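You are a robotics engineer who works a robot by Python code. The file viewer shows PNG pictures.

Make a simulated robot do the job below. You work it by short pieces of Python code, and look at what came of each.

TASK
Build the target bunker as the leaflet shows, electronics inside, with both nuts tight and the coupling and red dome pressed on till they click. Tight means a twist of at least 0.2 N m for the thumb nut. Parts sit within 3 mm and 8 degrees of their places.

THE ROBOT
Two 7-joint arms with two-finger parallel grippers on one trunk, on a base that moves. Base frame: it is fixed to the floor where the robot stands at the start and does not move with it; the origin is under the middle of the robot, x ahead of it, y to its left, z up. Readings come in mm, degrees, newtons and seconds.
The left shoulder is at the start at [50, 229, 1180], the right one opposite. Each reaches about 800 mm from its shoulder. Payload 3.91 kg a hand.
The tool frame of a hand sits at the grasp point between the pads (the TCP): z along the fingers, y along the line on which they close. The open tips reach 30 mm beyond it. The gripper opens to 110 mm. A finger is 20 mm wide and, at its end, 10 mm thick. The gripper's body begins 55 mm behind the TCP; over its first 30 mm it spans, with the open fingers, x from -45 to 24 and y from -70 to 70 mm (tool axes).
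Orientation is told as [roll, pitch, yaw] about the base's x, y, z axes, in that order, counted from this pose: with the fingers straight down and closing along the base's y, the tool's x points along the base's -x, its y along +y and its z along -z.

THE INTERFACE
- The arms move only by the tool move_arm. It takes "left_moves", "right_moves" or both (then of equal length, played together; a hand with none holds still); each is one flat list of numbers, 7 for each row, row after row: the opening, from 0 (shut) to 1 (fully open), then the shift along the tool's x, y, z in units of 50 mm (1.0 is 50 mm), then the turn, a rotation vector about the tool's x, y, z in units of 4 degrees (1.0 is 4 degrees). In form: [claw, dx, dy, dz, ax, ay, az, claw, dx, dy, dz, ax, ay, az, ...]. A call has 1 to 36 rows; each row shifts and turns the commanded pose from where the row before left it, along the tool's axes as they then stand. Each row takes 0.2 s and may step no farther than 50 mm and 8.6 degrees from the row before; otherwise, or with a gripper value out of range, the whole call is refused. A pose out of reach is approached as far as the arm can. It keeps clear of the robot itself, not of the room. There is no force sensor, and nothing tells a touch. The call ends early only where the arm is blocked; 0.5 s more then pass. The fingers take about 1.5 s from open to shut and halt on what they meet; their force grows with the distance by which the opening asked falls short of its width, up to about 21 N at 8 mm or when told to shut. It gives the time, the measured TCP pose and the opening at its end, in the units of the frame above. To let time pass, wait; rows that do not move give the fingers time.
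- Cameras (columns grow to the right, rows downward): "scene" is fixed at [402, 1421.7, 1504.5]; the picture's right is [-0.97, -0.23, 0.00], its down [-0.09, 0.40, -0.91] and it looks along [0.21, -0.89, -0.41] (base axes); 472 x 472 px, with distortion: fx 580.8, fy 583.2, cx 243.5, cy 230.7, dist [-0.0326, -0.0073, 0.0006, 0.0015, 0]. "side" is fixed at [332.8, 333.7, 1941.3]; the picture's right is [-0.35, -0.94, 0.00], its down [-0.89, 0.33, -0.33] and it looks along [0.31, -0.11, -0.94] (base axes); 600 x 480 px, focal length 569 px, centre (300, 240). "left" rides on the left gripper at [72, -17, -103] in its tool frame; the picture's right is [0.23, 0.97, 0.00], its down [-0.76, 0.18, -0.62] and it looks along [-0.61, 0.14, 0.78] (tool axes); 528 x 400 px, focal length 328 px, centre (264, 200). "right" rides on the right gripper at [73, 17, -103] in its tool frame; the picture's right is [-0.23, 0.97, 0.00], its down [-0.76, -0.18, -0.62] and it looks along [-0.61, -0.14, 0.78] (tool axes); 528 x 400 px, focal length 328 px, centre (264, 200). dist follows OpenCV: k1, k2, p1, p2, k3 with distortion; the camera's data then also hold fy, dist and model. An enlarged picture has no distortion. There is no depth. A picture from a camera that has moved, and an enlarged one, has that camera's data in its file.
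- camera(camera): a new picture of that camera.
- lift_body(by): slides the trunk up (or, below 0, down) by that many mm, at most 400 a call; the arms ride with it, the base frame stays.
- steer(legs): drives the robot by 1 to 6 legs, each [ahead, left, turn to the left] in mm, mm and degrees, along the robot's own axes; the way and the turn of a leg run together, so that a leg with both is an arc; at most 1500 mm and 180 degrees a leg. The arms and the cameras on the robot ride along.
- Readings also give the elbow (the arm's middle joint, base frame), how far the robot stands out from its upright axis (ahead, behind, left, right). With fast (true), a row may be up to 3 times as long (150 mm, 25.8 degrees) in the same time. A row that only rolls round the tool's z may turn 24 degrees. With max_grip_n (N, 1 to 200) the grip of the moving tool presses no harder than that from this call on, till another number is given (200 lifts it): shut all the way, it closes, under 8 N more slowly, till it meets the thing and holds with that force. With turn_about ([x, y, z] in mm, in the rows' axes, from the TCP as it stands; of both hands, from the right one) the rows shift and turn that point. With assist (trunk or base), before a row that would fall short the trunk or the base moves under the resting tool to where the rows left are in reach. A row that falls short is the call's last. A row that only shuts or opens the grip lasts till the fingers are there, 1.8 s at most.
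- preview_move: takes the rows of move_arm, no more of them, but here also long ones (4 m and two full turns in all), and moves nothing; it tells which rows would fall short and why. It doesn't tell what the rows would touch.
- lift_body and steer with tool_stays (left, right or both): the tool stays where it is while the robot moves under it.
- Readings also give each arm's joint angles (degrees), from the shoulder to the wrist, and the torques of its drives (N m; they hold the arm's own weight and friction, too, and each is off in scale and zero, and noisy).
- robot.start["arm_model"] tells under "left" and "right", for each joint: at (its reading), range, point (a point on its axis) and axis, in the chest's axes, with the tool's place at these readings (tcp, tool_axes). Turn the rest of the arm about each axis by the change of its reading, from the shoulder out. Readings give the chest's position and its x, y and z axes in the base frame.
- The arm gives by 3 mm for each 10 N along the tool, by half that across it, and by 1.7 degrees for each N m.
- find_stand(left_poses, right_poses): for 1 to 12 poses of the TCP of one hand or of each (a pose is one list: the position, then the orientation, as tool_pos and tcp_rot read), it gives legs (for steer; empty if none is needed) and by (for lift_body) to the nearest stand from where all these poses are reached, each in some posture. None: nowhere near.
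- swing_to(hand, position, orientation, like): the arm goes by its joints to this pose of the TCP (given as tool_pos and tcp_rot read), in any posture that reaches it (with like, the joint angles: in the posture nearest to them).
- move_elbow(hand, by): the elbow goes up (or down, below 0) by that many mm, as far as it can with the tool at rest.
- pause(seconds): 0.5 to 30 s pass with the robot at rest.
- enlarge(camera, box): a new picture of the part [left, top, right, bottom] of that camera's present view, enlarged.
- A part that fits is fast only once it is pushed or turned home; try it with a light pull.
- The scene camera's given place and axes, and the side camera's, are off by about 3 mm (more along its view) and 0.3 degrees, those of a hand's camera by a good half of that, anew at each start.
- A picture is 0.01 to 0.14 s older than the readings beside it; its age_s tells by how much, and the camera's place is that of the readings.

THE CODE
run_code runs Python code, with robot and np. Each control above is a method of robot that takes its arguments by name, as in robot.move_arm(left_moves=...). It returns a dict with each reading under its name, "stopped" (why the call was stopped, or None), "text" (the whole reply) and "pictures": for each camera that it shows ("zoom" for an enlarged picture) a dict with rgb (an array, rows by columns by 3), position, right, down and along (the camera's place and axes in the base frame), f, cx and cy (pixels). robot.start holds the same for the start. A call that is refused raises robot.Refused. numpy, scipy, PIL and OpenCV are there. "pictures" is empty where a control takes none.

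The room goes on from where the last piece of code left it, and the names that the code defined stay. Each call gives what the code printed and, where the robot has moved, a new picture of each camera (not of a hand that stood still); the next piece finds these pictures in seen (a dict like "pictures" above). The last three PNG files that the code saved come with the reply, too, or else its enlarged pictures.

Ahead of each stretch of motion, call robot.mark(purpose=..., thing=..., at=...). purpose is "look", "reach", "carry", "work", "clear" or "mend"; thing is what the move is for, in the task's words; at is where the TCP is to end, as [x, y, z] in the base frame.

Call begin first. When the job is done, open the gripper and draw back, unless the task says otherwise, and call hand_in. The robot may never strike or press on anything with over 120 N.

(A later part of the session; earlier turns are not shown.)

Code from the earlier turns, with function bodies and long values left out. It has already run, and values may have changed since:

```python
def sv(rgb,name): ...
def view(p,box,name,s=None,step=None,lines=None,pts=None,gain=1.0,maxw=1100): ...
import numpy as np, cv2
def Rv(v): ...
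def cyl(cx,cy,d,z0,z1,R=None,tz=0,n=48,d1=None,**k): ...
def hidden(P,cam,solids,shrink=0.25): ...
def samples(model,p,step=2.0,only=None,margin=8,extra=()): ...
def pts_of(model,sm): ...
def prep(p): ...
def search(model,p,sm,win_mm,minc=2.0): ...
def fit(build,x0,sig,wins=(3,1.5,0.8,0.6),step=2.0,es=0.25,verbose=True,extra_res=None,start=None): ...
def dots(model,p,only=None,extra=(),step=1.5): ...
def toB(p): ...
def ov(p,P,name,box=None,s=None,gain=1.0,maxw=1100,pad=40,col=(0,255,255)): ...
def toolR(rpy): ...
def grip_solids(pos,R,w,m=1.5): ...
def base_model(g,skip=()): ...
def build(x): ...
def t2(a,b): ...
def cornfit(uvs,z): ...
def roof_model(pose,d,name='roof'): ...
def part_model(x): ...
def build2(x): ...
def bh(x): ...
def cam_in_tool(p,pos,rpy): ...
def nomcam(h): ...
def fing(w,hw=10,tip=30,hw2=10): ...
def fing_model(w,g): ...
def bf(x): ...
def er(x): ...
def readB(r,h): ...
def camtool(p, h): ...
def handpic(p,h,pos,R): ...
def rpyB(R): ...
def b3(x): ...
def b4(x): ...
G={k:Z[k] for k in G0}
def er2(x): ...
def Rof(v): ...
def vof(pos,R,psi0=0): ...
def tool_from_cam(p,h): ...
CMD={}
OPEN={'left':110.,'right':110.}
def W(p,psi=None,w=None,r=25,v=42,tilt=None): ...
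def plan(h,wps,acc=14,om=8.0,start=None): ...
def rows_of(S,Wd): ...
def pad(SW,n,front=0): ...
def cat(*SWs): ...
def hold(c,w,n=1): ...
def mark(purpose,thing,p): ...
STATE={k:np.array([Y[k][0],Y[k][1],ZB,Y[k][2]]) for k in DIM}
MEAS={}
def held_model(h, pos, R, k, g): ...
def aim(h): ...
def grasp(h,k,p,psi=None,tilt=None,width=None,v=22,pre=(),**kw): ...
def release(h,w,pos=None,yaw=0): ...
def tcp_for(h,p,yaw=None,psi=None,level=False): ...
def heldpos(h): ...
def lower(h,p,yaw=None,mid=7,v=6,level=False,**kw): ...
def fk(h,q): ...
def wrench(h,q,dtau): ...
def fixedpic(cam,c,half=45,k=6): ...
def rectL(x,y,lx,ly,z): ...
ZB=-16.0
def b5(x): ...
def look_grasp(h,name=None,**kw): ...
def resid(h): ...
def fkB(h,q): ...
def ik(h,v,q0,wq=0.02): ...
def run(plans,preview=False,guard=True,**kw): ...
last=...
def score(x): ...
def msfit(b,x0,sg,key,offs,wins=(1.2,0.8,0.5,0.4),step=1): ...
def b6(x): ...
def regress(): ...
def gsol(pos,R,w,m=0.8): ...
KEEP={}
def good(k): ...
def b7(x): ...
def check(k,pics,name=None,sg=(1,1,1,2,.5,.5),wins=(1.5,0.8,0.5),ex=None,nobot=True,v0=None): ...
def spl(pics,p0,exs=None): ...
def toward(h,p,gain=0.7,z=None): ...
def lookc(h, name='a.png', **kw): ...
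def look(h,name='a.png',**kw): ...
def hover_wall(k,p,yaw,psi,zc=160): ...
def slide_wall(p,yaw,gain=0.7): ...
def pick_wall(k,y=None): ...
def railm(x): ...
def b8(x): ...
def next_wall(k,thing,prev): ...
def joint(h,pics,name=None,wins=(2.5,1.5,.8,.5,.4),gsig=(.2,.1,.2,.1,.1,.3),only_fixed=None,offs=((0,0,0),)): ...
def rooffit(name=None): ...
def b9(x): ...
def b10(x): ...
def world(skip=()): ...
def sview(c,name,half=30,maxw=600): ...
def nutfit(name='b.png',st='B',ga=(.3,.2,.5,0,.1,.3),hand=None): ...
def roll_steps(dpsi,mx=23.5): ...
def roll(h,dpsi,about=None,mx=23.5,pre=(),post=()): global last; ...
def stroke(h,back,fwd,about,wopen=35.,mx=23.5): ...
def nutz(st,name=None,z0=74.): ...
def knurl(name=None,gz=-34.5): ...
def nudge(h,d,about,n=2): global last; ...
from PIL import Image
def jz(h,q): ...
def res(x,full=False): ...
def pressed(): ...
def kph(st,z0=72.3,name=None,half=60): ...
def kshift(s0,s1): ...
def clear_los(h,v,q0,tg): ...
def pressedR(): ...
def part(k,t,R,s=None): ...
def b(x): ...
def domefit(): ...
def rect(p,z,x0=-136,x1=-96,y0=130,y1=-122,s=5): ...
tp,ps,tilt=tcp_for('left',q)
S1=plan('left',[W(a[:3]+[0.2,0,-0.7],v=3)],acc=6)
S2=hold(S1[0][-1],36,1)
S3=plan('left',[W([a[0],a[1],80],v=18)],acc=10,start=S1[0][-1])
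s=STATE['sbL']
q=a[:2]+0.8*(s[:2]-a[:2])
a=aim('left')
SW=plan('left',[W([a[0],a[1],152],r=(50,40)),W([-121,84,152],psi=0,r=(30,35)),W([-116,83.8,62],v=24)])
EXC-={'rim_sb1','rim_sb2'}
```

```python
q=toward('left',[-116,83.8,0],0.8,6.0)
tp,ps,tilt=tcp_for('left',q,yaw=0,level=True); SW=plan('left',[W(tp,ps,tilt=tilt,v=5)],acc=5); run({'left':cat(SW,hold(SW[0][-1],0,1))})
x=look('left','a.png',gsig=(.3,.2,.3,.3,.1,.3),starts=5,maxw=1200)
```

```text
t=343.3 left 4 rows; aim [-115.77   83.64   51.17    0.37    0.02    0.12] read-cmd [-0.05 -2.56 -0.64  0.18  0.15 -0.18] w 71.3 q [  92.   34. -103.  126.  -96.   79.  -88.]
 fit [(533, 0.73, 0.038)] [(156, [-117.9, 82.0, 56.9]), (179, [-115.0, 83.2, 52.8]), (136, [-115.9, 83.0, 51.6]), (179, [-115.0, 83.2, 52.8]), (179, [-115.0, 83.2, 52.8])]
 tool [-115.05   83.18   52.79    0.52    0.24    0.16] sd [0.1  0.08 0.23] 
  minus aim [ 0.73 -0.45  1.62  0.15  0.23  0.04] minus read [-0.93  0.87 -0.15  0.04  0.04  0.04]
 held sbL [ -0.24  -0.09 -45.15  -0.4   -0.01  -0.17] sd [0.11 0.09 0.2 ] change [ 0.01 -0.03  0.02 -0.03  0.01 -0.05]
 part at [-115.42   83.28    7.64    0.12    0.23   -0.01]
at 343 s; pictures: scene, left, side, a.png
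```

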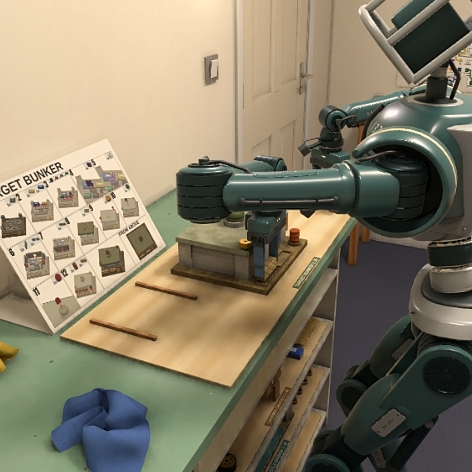

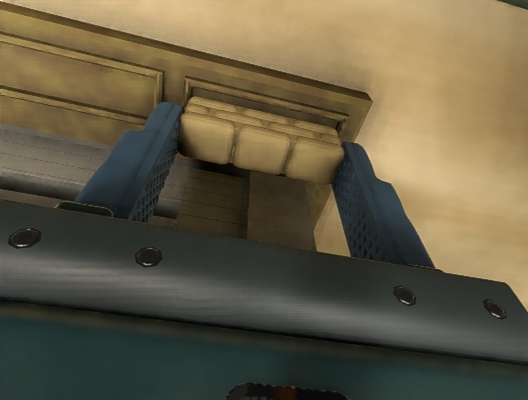

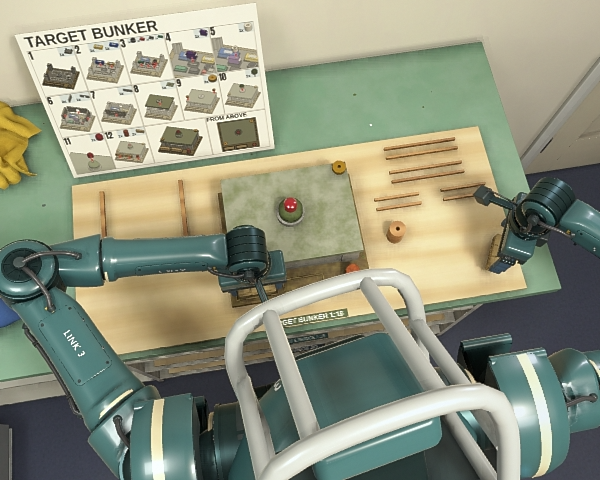

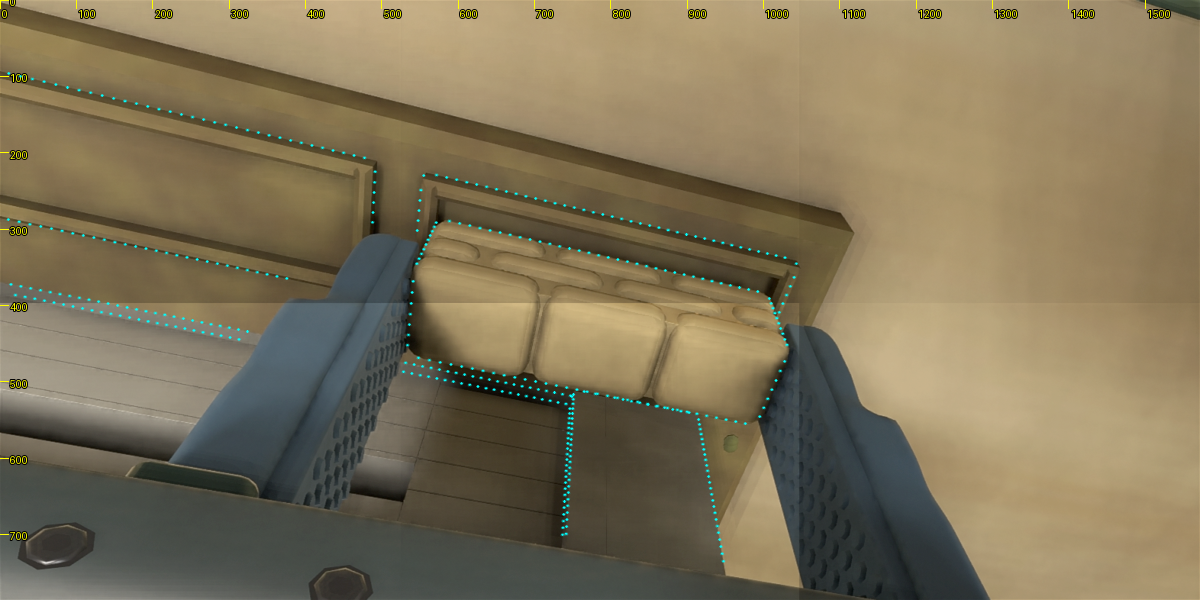

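```python
tF=np.array(last['left_joint torques']); rF=vof(*readB(last,'left'),CMD['left'][3])-CMD['left']
q=toward('left',[-116,83.8,0],0.8,-0.8)
tp,ps,tilt=tcp_for('left',q,yaw=0,level=True); SW=plan('left',[W(tp+[0,0,6],ps,tilt=tilt,v=3,r=.5),W(tp,v=3)],acc=5); run({'left':cat(SW,hold(SW[0][-1],0,1))}); pressed()
x=lookc('left','a.png',gsig=(.3,.2,.4,.3,.1,.5),starts=5,maxw=1200)
```

```text
t=344.6 left 5 rows; aim [-115.51   83.78   44.35    0.4     0.01    0.17] read-cmd [ 0.78 -0.85  0.2   0.2  -0.02  0.21] w 71.3 q [  91.   35. -104.  126.  -97.   79.  -88.]
 F by drives 2.7 2.5 give [ 0.83  1.72  0.84  0.02 -0.17  0.39] tq [ 7.99  0.48  5.43  1.13 -0.18 -0.03 -0.04] w 71.3
 fit [(498, 0.77, 0.03)] [(134, [-118.1, 82.9, 49.2]), (177, [-115.1, 84.0, 44.8]), (146, [-118.1, 82.9, 49.2]), (177, [-115.1, 84.0, 44.8]), (177, [-115.1, 84.0, 44.8])]
 tool [-115.08   84.04   44.78    0.5    -0.26    0.41] sd [0.09 0.08 0.23] 
  minus aim [ 0.43  0.27  0.28  0.09 -0.27  0.24] minus read [-0.7  -0.42 -0.24  0.05 -0.   -0.03]
 held sbL [ -0.14  -0.1  -45.11  -0.4   -0.01  -0.44] sd [0.12 0.1  0.24] change [ 0.11 -0.02  0.04  0.    0.01 -0.27]
 part at [-115.53   83.73   -0.33    0.1    -0.26   -0.03]
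  give [0.43 0.27 0.43] turn [ 0.09 -0.27  0.24] -> about 1 N
at 345 s; pictures: scene, left, side, a.png
```

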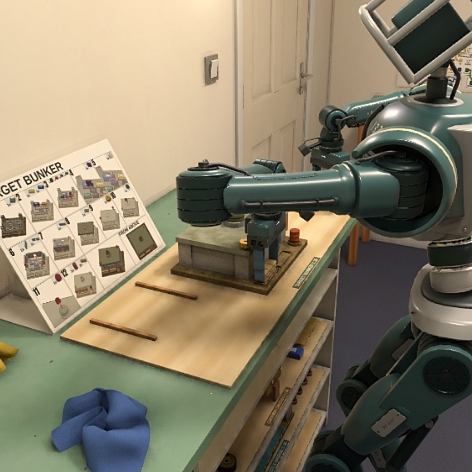

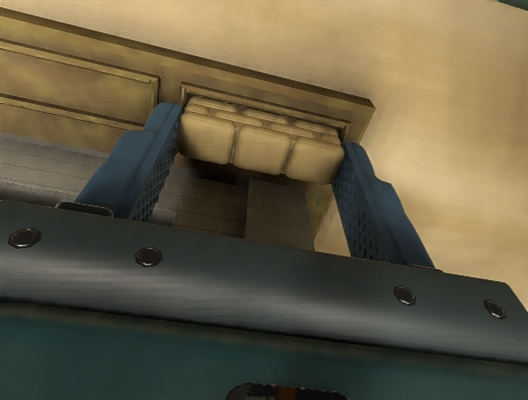

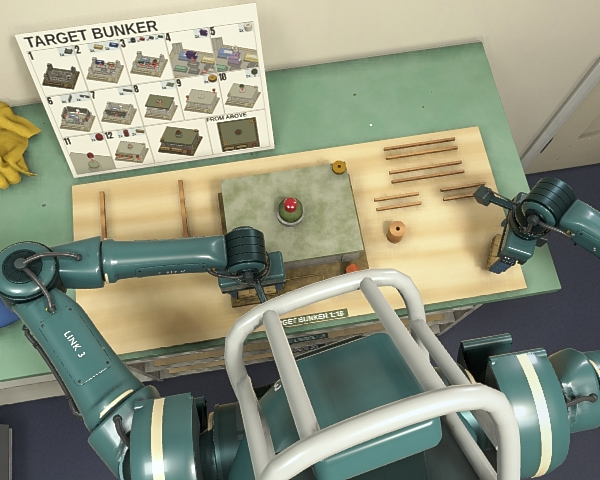

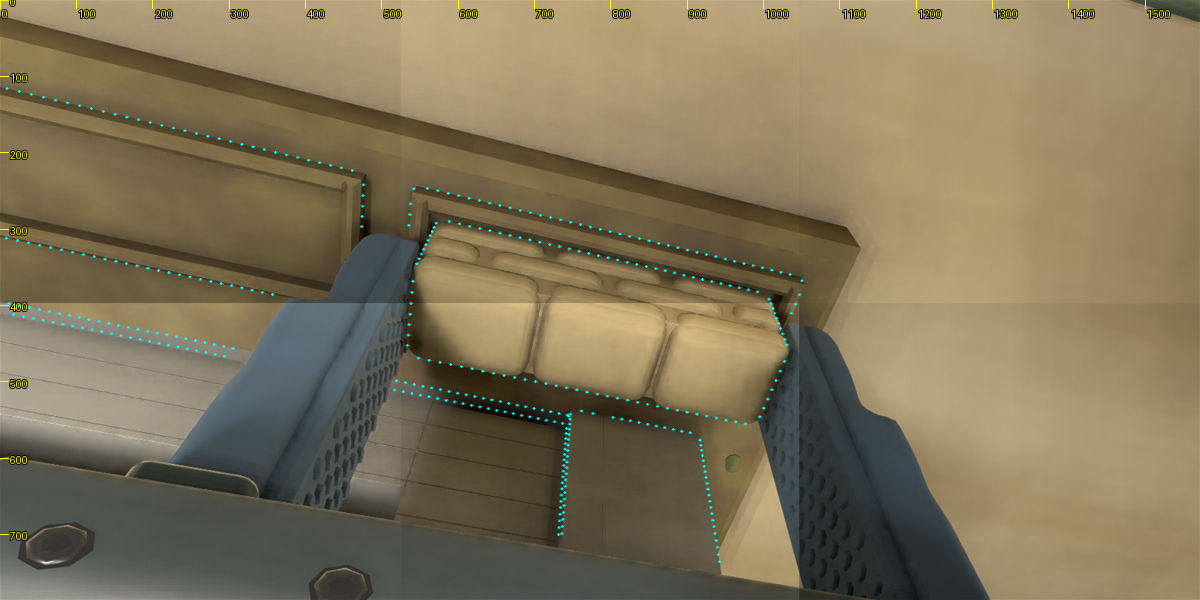

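```python
a=aim('left'); mark('clear','sandbag',[-90,290,210])
S1=release('left',81,pos=[-115.6,83.75,0]); OPEN['left']=81.
S2=plan('left',[W([a[0],a[1],75],v=18,r=4),W([a[0]-2,a[1]+5,165],r=(50,50)),W([-90,290,210],psi=25)])
run({'left':cat(S1,S2)})
s=STATE['sbR']; a=aim('right'); q=a[:2]+0.8*(s[:2]-a[:2]); mark('reach','sandbag',[s[0],s[1],29])
grasp('right','sbR',[q[0],q[1],ZB+45],psi=s[3]-180,tilt=[0,-0.05],width=72,v=16)
a=aim('right'); mark('carry','sandbag',[-116,-6,45])
SW=plan('right',[W([a[0],a[1]+5,135],psi=a[3]+15,r=(45,50)),W([-128,-130,140],psi=-20,r=40),W([-122,-6,135],psi=0,r=(35,35)),W([-116,-6,74],v=24)]); print(len(SW[1]))
run({'right':cat(SW,hold(SW[0][-1],0,1))})
x=look('right','a.png',gsig=(.7,.2,.5,.7,.1,.5),starts=5,maxw=1200)
```

```text
t=347.9 left 13 rows; aim [-90.   290.   210.    25.     0.01   0.17] read-cmd [-0.74 -0.61 -0.15 -0.2  -0.25  0.18] w 81.0 q [ 109.   73.  -90.  122.  -75.  102. -104.]
t=350.1 right 6 rows; aim [-114.8  -383.72   29.   -118.6     0.     -0.05] read-cmd [ 0.04 -2.38 -0.69 -0.12  0.28 -0.02] w 70.9 q [ 106.   88. -123.  124.  -99.   76.  -23.]
 gripped sbR w 70.9 g [   0.3     0.    -45.   -180.     -0.04   -0.02]
21
t=354.6 right 22 rows; aim [-116.     -6.     74.      0.      0.     -0.05] read-cmd [ 0.08 -0.17 -0.89  0.08 -0.18  0.15] w 70.9 q [ 100.   13. -106.  115.  -87.   74.  -79.]
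 fit [(915, 0.77, 0.089)] [(319, [-117.7, -6.0, 73.1]), (320, [-117.7, -6.0, 73.1]), (130, [-116.7, -5.7, 74.8]), (313, [-117.6, -6.1, 73.1]), (320, [-117.7, -6.0, 73.1])]
 tool [-117.68   -6.02   73.1    -0.39    0.04   -0.04] sd [0.05 0.06 0.04] 
  minus aim [-1.68 -0.02 -0.9  -0.39  0.04  0.01] minus read [-0.82 -0.05  0.88 -0.16  0.02 -0.16]
 held sbR [  -0.19    0.02  -45.2  -179.89   -0.05   -0.58] sd [0.14 0.1  0.28] change [-0.49  0.02 -0.2   0.11 -0.01 -0.55]
 part at [-117.83   -5.97   27.9   179.72   -0.02   -0.62]
at 355 s; pictures: scene, right, left, side, a.png
```

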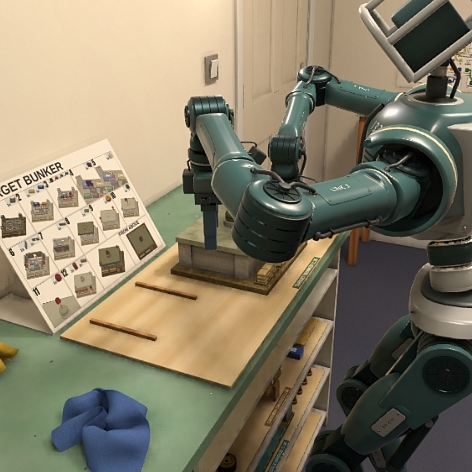

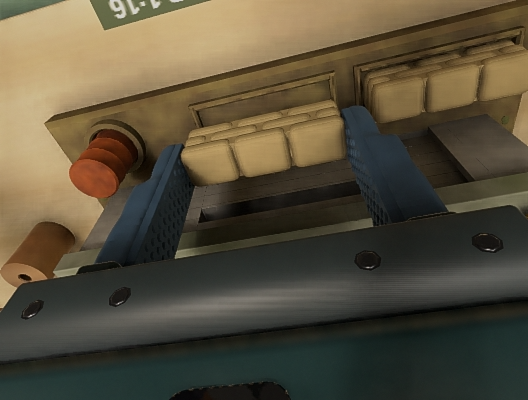

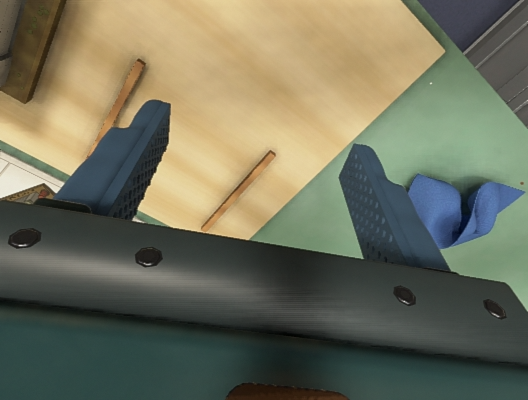

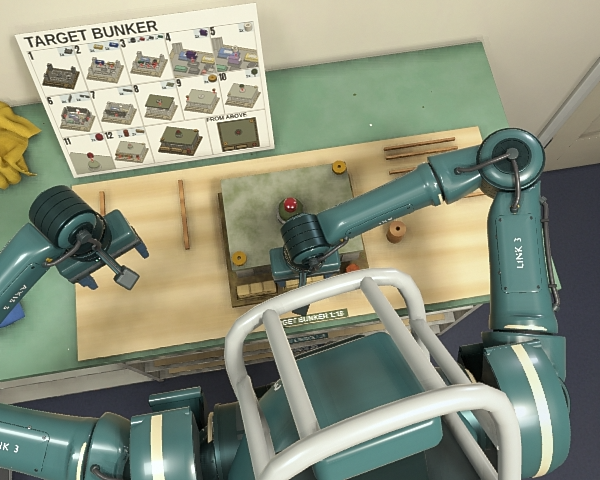

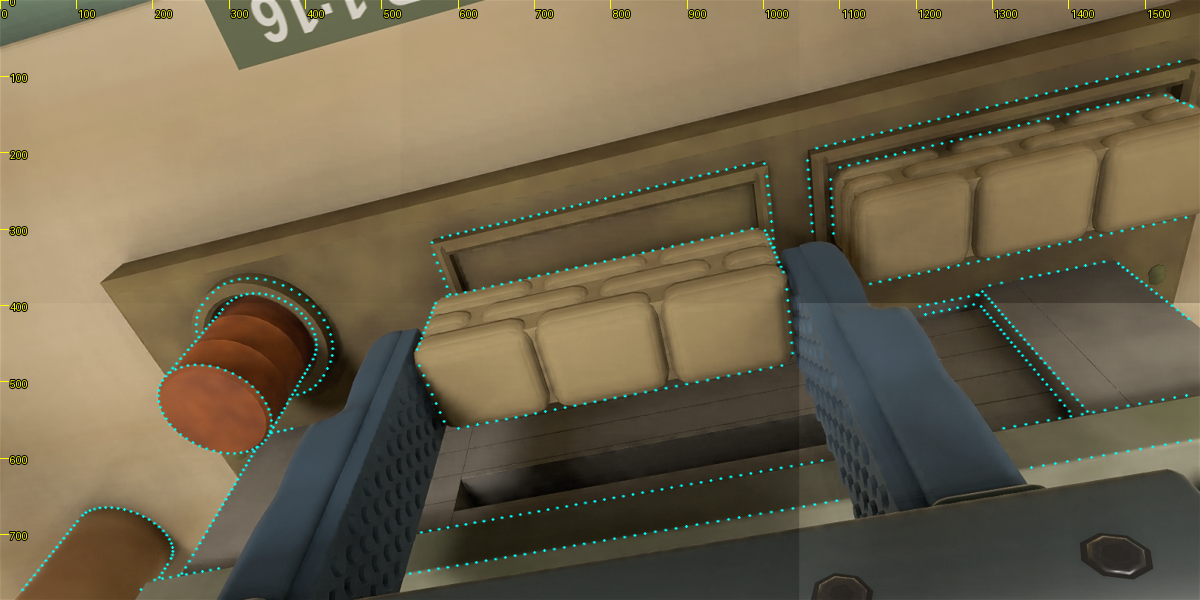

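```python
q=toward('right',[-116,-6,0],0.8,7.0)
tp,ps,tilt=tcp_for('right',q,yaw=0,level=True); print(tp,ps,tilt); SW=plan('right',[W(tp,ps,tilt=tilt,v=8)],acc=6); run({'right':cat(SW,hold(SW[0][-1],0,1))})
x=look('right','a.png',gsig=(.3,.2,.3,.3,.1,.3),starts=5,maxw=1200)
```

```text
[-115.72   -6.06   52.19] -0.10664298981015463 [0.05 0.58]
t=355.8 right 5 rows; aim [-115.72   -6.06   52.19   -0.11    0.05    0.58] read-cmd [ 0.64  0.05 -0.88  0.1   0.2  -0.17] w 70.9 q [  98.   13. -108.  114.  -89.   72.  -80.]
 fit [(786, 0.74, 0.083)] [(237, [-115.2, -6.6, 52.4]), (237, [-115.2, -6.6, 52.4]), (237, [-115.2, -6.6, 52.4]), (237, [-115.2, -6.6, 52.4]), (237, [-115.2, -6.6, 52.4])]
 tool [-115.24   -6.64   52.42    0.11    0.31    0.54] sd [0.05 0.06 0.07] 
  minus aim [ 0.48 -0.58  0.23  0.21  0.26 -0.04] minus read [-0.76  0.32  0.03 -0.02  0.02 -0.01]
 held sbR [  -0.17    0.06  -45.21 -179.9    -0.06   -0.77] sd [0.12 0.1  0.21] change [ 0.02  0.04 -0.01 -0.   -0.01 -0.2 ]
 part at [-115.83   -6.34    7.21 -179.79    0.25   -0.24]
at 356 s; pictures: scene, right, side, a.png
```

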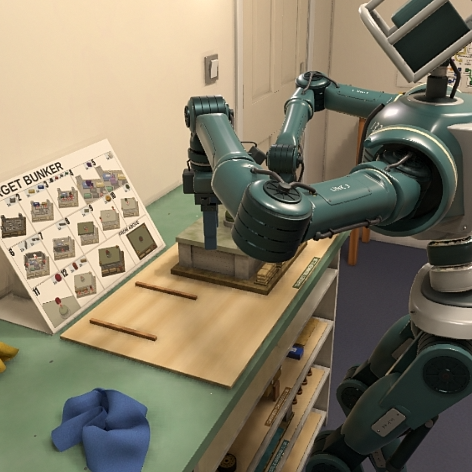

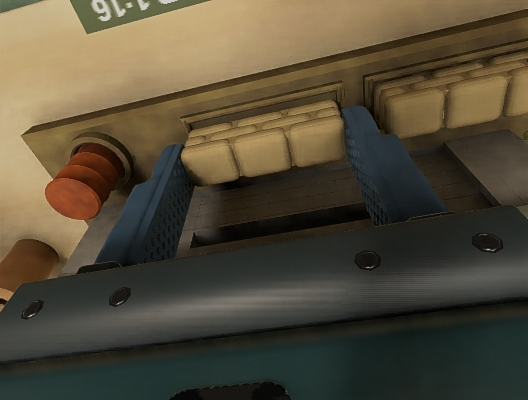

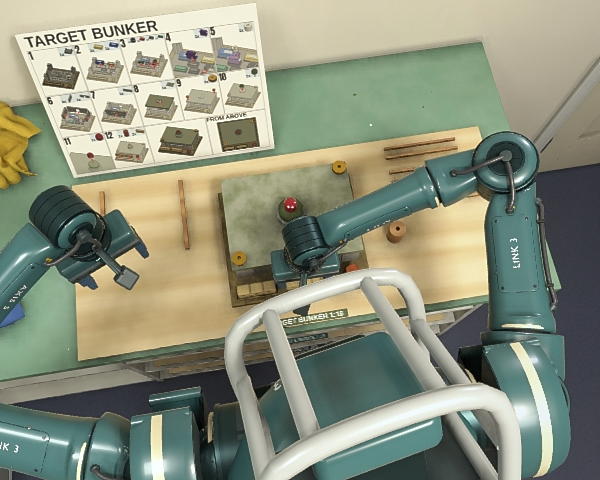

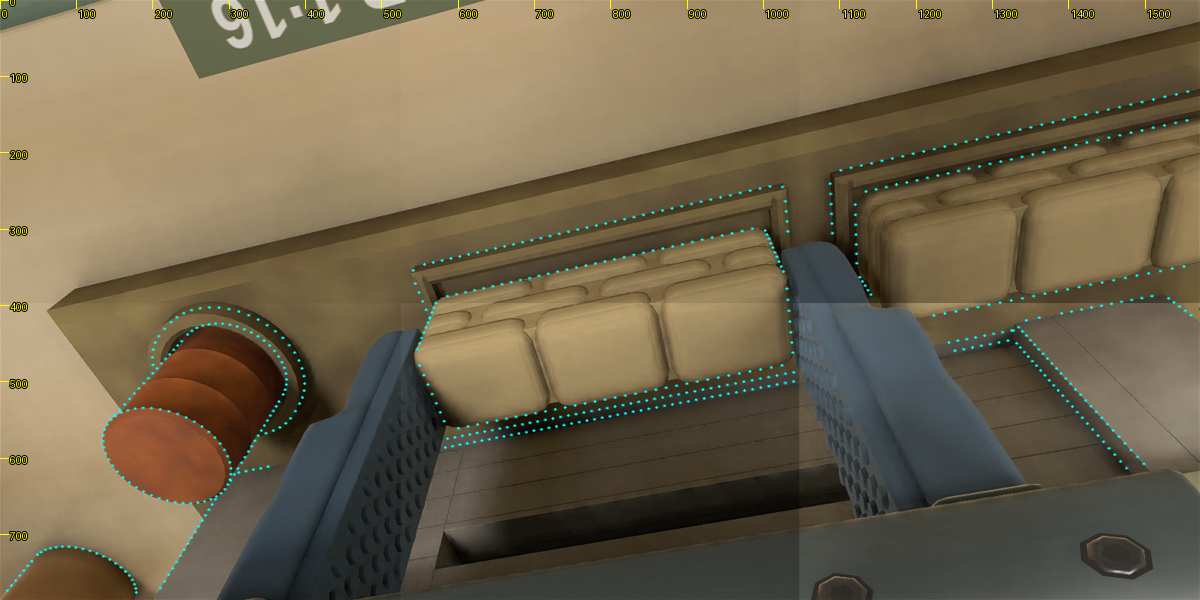

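```python
tF=np.array(last['right_joint torques']); rF=vof(*readB(last,'right'),CMD['right'][3])-CMD['right']
q=toward('right',[-116,-6,0],0.7,-0.8)
tp,ps,tilt=tcp_for('right',q,yaw=0,level=True); SW=plan('right',[W(tp+[0,0,6],ps,tilt=tilt,v=3,r=.5),W(tp,v=3)],acc=5); run({'right':cat(SW,hold(SW[0][-1],0,1))}); pressedR()
x=lookc('right','a.png',gsig=(.3,.2,.4,.3,.1,.5),starts=5,maxw=1200)
```

```text
t=357.2 right 5 rows; aim [-115.17   -6.21   44.4    -0.1     0.06    0.77] read-cmd [ 0.34  0.28  0.73 -0.09  0.25 -0.21] w 70.9 q [  97.   13. -109.  114.  -90.   72.  -80.]
 F by drives 0.5 3.4 give [-0.3   0.24  1.62 -0.19  0.05 -0.04] tq [11.46  0.07  5.84  1.15  0.66 -0.04 -0.01] w 70.9
 fit [(736, 0.71, 0.066)] [(219, [-115.1, -6.2, 44.5]), (219, [-115.1, -6.2, 44.5]), (210, [-115.1, -6.2, 44.5]), (210, [-115.1, -6.2, 44.5]), (210, [-115.1, -6.2, 44.5])]
 tool [-115.08   -6.18   44.46   -0.17    0.13    0.7 ] sd [0.04 0.07 0.07] 
  minus aim [ 0.09  0.03 -0.74 -0.06  0.07 -0.08] minus read [-0.21  0.29 -0.42  0.04  0.04 -0.03]
 held sbR [  -0.71    0.15  -45.77 -179.86   -0.06   -0.83] sd [0.12 0.09 0.25] change [-0.54  0.09 -0.56  0.03  0.   -0.05]
 part at [-116.35   -5.92   -1.3   179.97    0.07   -0.13]
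  give [0.09 0.03 0.05] turn [-0.06  0.07 -0.08] -> about 0 N
at 357 s; pictures: scene, right, side, a.png
```

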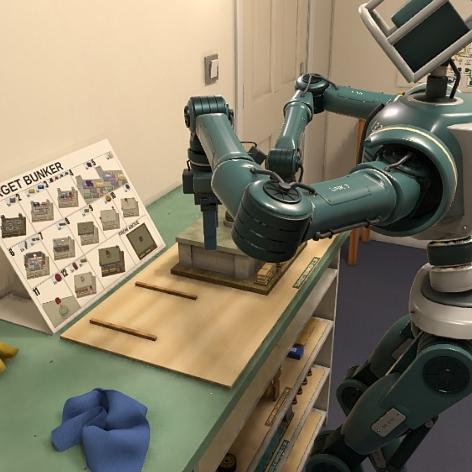

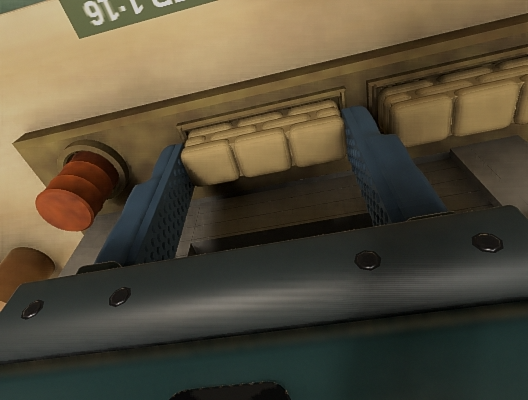

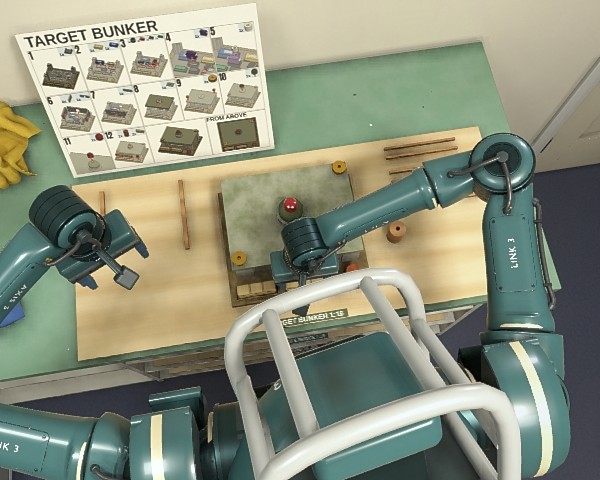

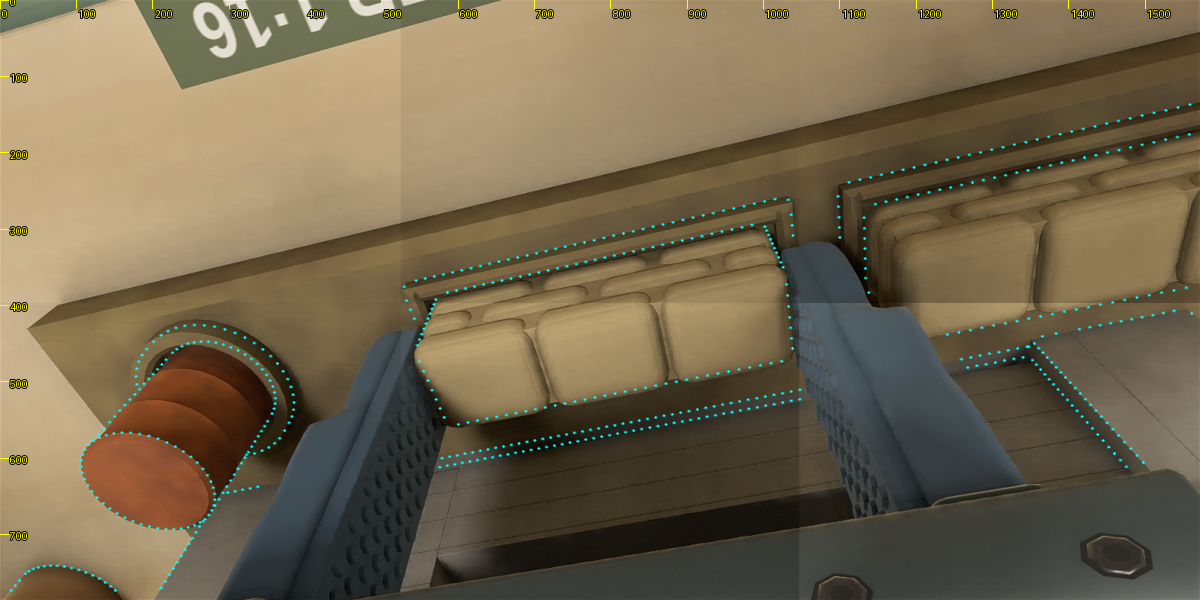

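```python
a=aim('right'); mark('clear','sandbag',[-90,-290,210])
S1=release('right',79,pos=[-115.9,-6,0]); OPEN['right']=79.
S2=plan('right',[W([a[0],a[1],78],v=16,r=4),W([a[0]-1,a[1]-4,150],tilt=[0,0])])
run({'right':cat(S1,S2)})
STATE['sbR'][3]=0
x=look('right','a.png',free=['sbL','sbR','bar'],starts=4,maxw=1400)
```

```text
t=359.5 right 8 rows; aim [-116.17  -10.21  150.     -0.1     0.      0.  ] read-cmd [-0.79  0.51  0.54  0.11 -0.09  0.17] w 78.9 q [108.  16. -98. 115. -75.  81. -83.]
 fit [(1703, 0.76, 0.119)] [(583, [-116.3, -9.5, 150.5]), (583, [-116.3, -9.5, 150.5]), (587, [-116.3, -9.5, 150.5]), (586, [-116.3, -9.5, 150.5])]
 tool [-116.28   -9.5   150.49   -0.12   -0.21    0.36] sd [0.05 0.08 0.04] 
  minus aim [-0.1   0.71  0.49 -0.02 -0.21  0.36] minus read [-0.19  0.2  -0.06 -0.01  0.04  0.03]
  sbL [-116.08   84.09    0.      0.08] change [-0.48  0.34  0.    0.08]
  sbR [-116.63   -5.91    0.     -0.09] change [-0.73  0.09  0.   -0.09]
  bar [-115.13  -98.41    0.      0.39] change [ 0.07 -0.01  0.    0.  ]
at 359 s; pictures: scene, right, side, a.png
```

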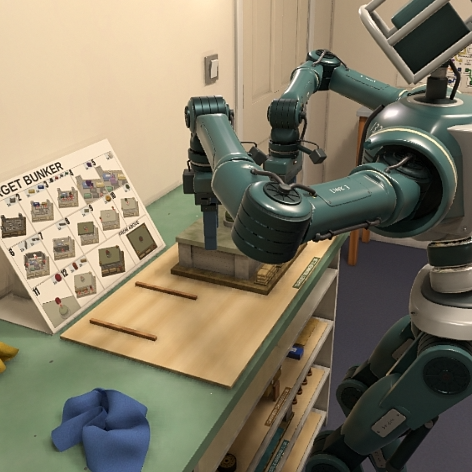

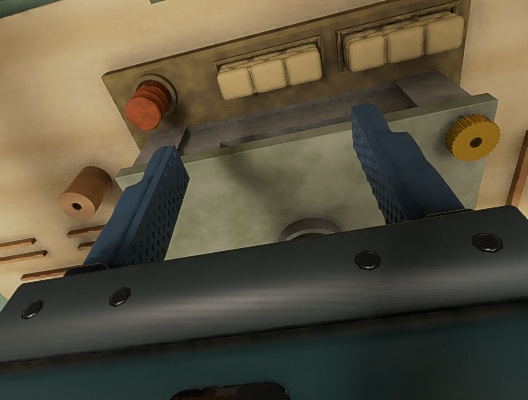

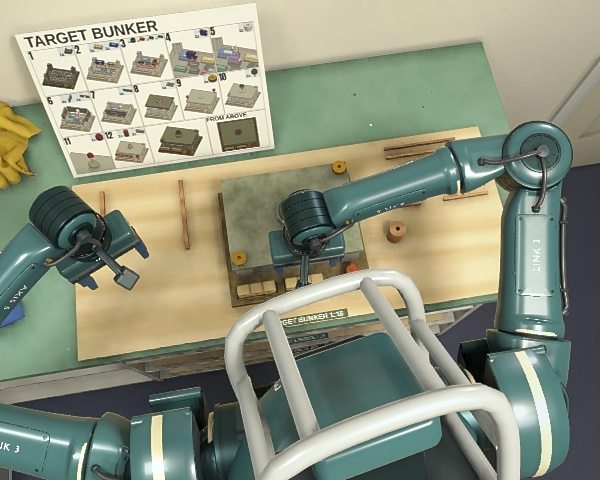

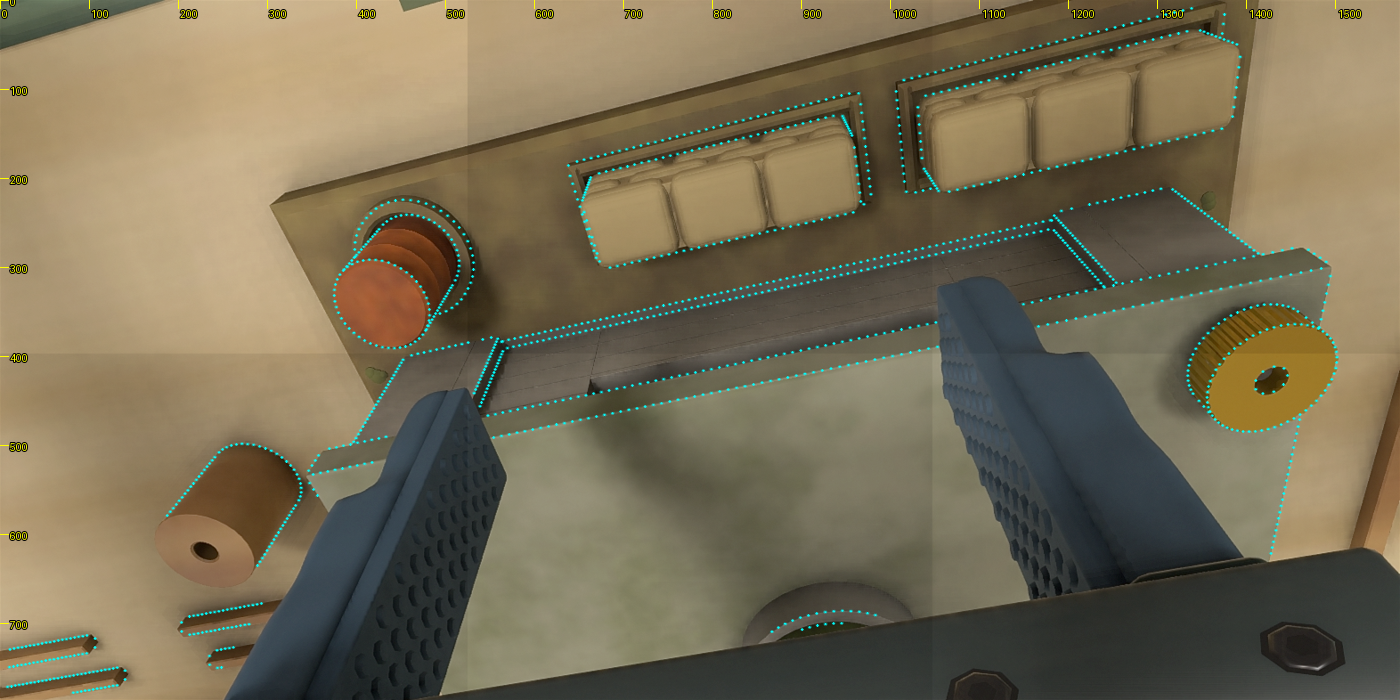

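```python
SW=plan('right',[W([-118,-40,190],w=110,r=40),W([-90,-290,210],psi=-25)])
run({'right':SW})
ps_=fixedpic('side',np.array([-20,0,60.]),165); Wm=world()
keys=lambda n:n.split('_')[0] in('roof','roofboss','nut1','nut2','turret','dome','sbL','sbR','bar','holder')
ov(ps_,dots(Wm,ps_,keys,(),step=4),'a.png',box=[0,0,*ps_['rgb'].shape[1::-1]],maxw=1100,gain=1.2)
for k in ('nut1','nut2','turret','dome'): check(k,[ps_],None,sg=(1,1,.3,0,.3,.3))
pc=fixedpic('scene',np.array([-20,0,50.]),170); view(pc,None,'b.png',maxw=900)
p=robot.enlarge(camera='side',box=[150,100,270,165])['pictures']['zoom']; Image.fromarray(p['rgb']).save('c.png')
print(last['left_grip_width'],last['right_grip_width'])
```

```text
t=362.1 right 11 rows; aim [ -90.   -290.    210.    -25.     -0.21    0.36] read-cmd [-0.6  -0.26 -0.47  0.19  0.04 -0.27] w 109.8 q [115.  70. -97. 125. -74.  98. -99.]
fit (n,inlier,med): [(121, 0.94, 0.091)]
 check nut1 [-73.4  104.15  72.27 -27.06   0.     0.  ] sd [0.13 0.08 0.3  0.   0.29 0.29]
fit (n,inlier,med): [(122, 0.84, 0.077)]
 check nut2 [  74.46 -104.15   72.32   24.39   -0.03    0.02] sd [0.16 0.09 0.3  0.   0.29 0.29]
fit (n,inlier,med): [(152, 0.91, 0.047)]
 check turret [ -0.49  -0.32  84.9  -90.03   0.01  -0.  ] sd [0.13 0.05 0.29 0.   0.25 0.26]
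fit (n,inlier,med): [(114, 0.94, 0.077)]
 check dome [ -0.35  -0.31 109.71 -64.79  -0.07  -0.08] sd [0.14 0.05 0.3  0.   0.23 0.24]
81.0 109.8
at 362 s; pictures: scene, right, side, a.png, b.png, c.png
```

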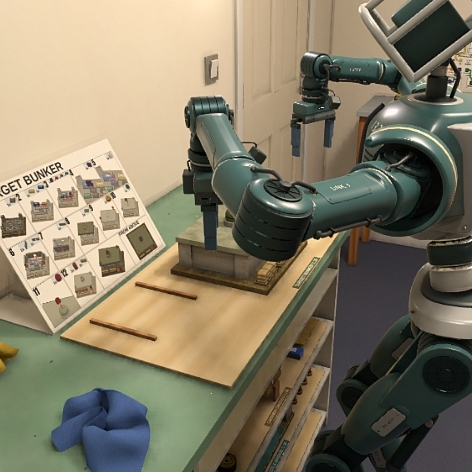

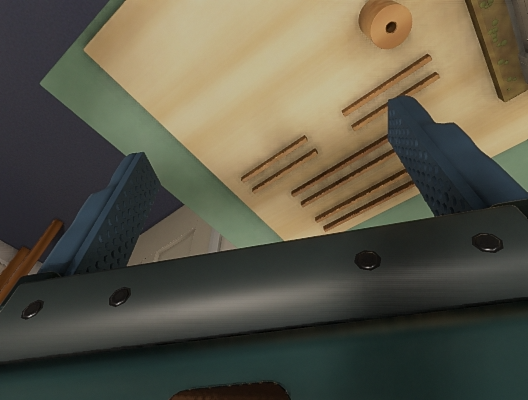

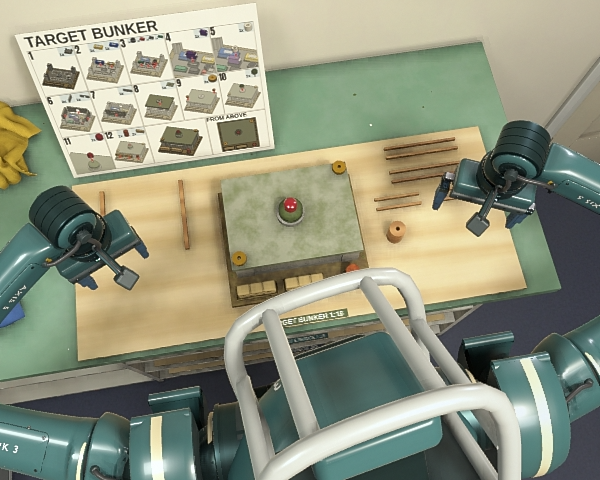

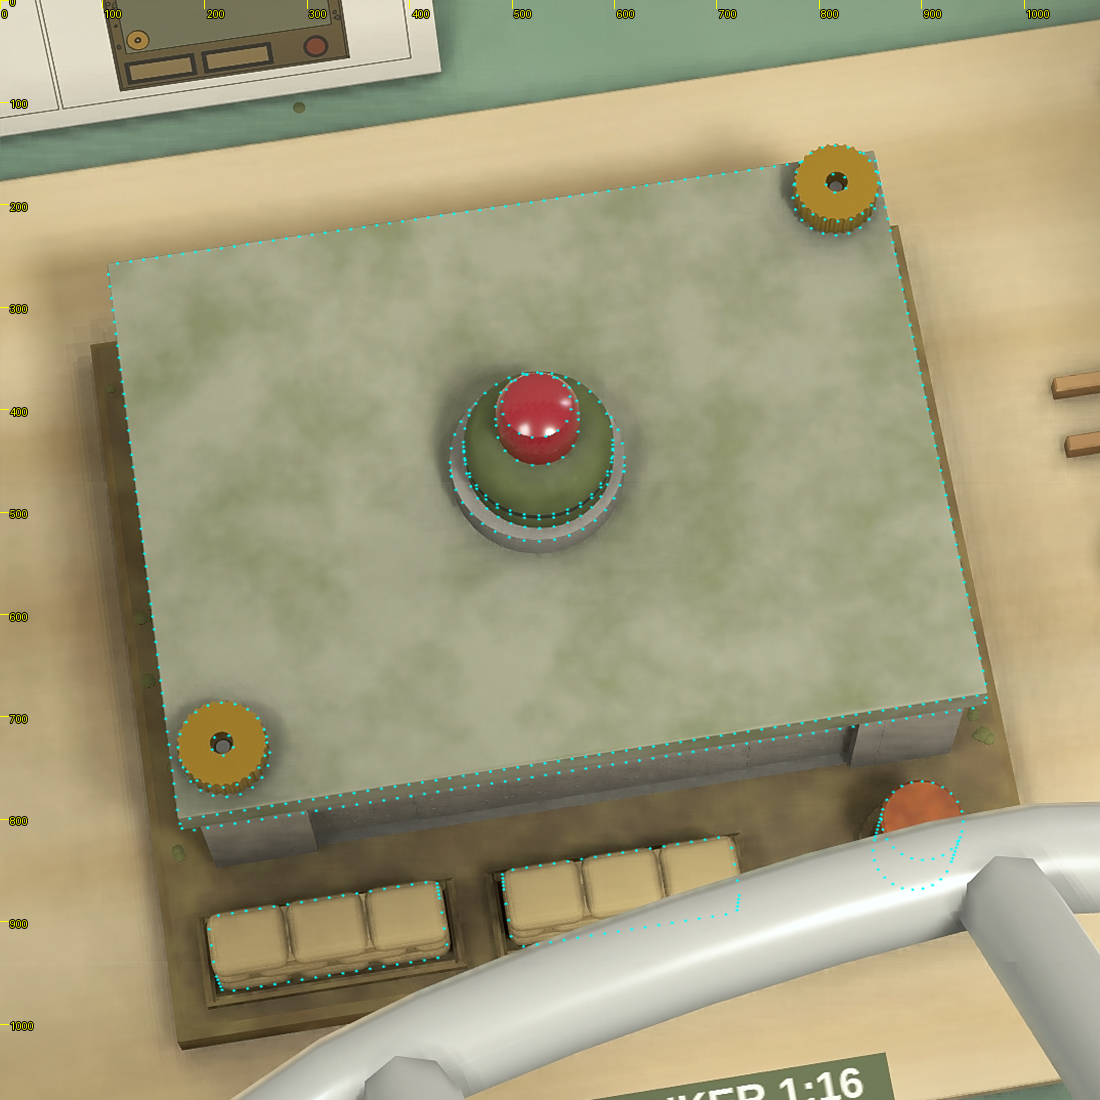

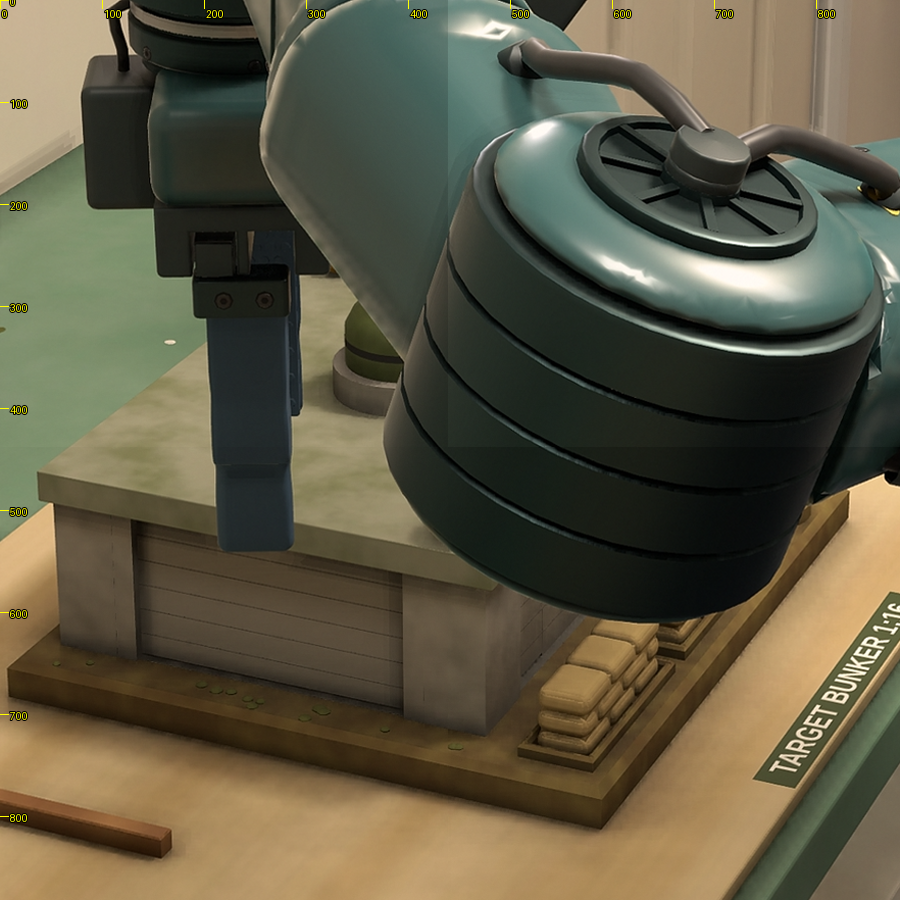

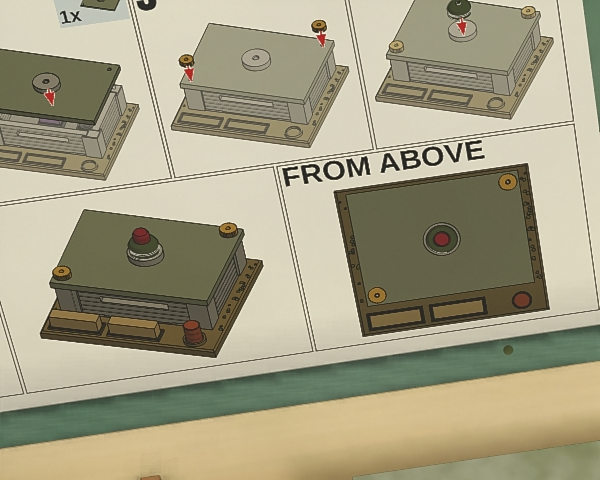

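Request:
hand_in()

```text
Handed in.
```

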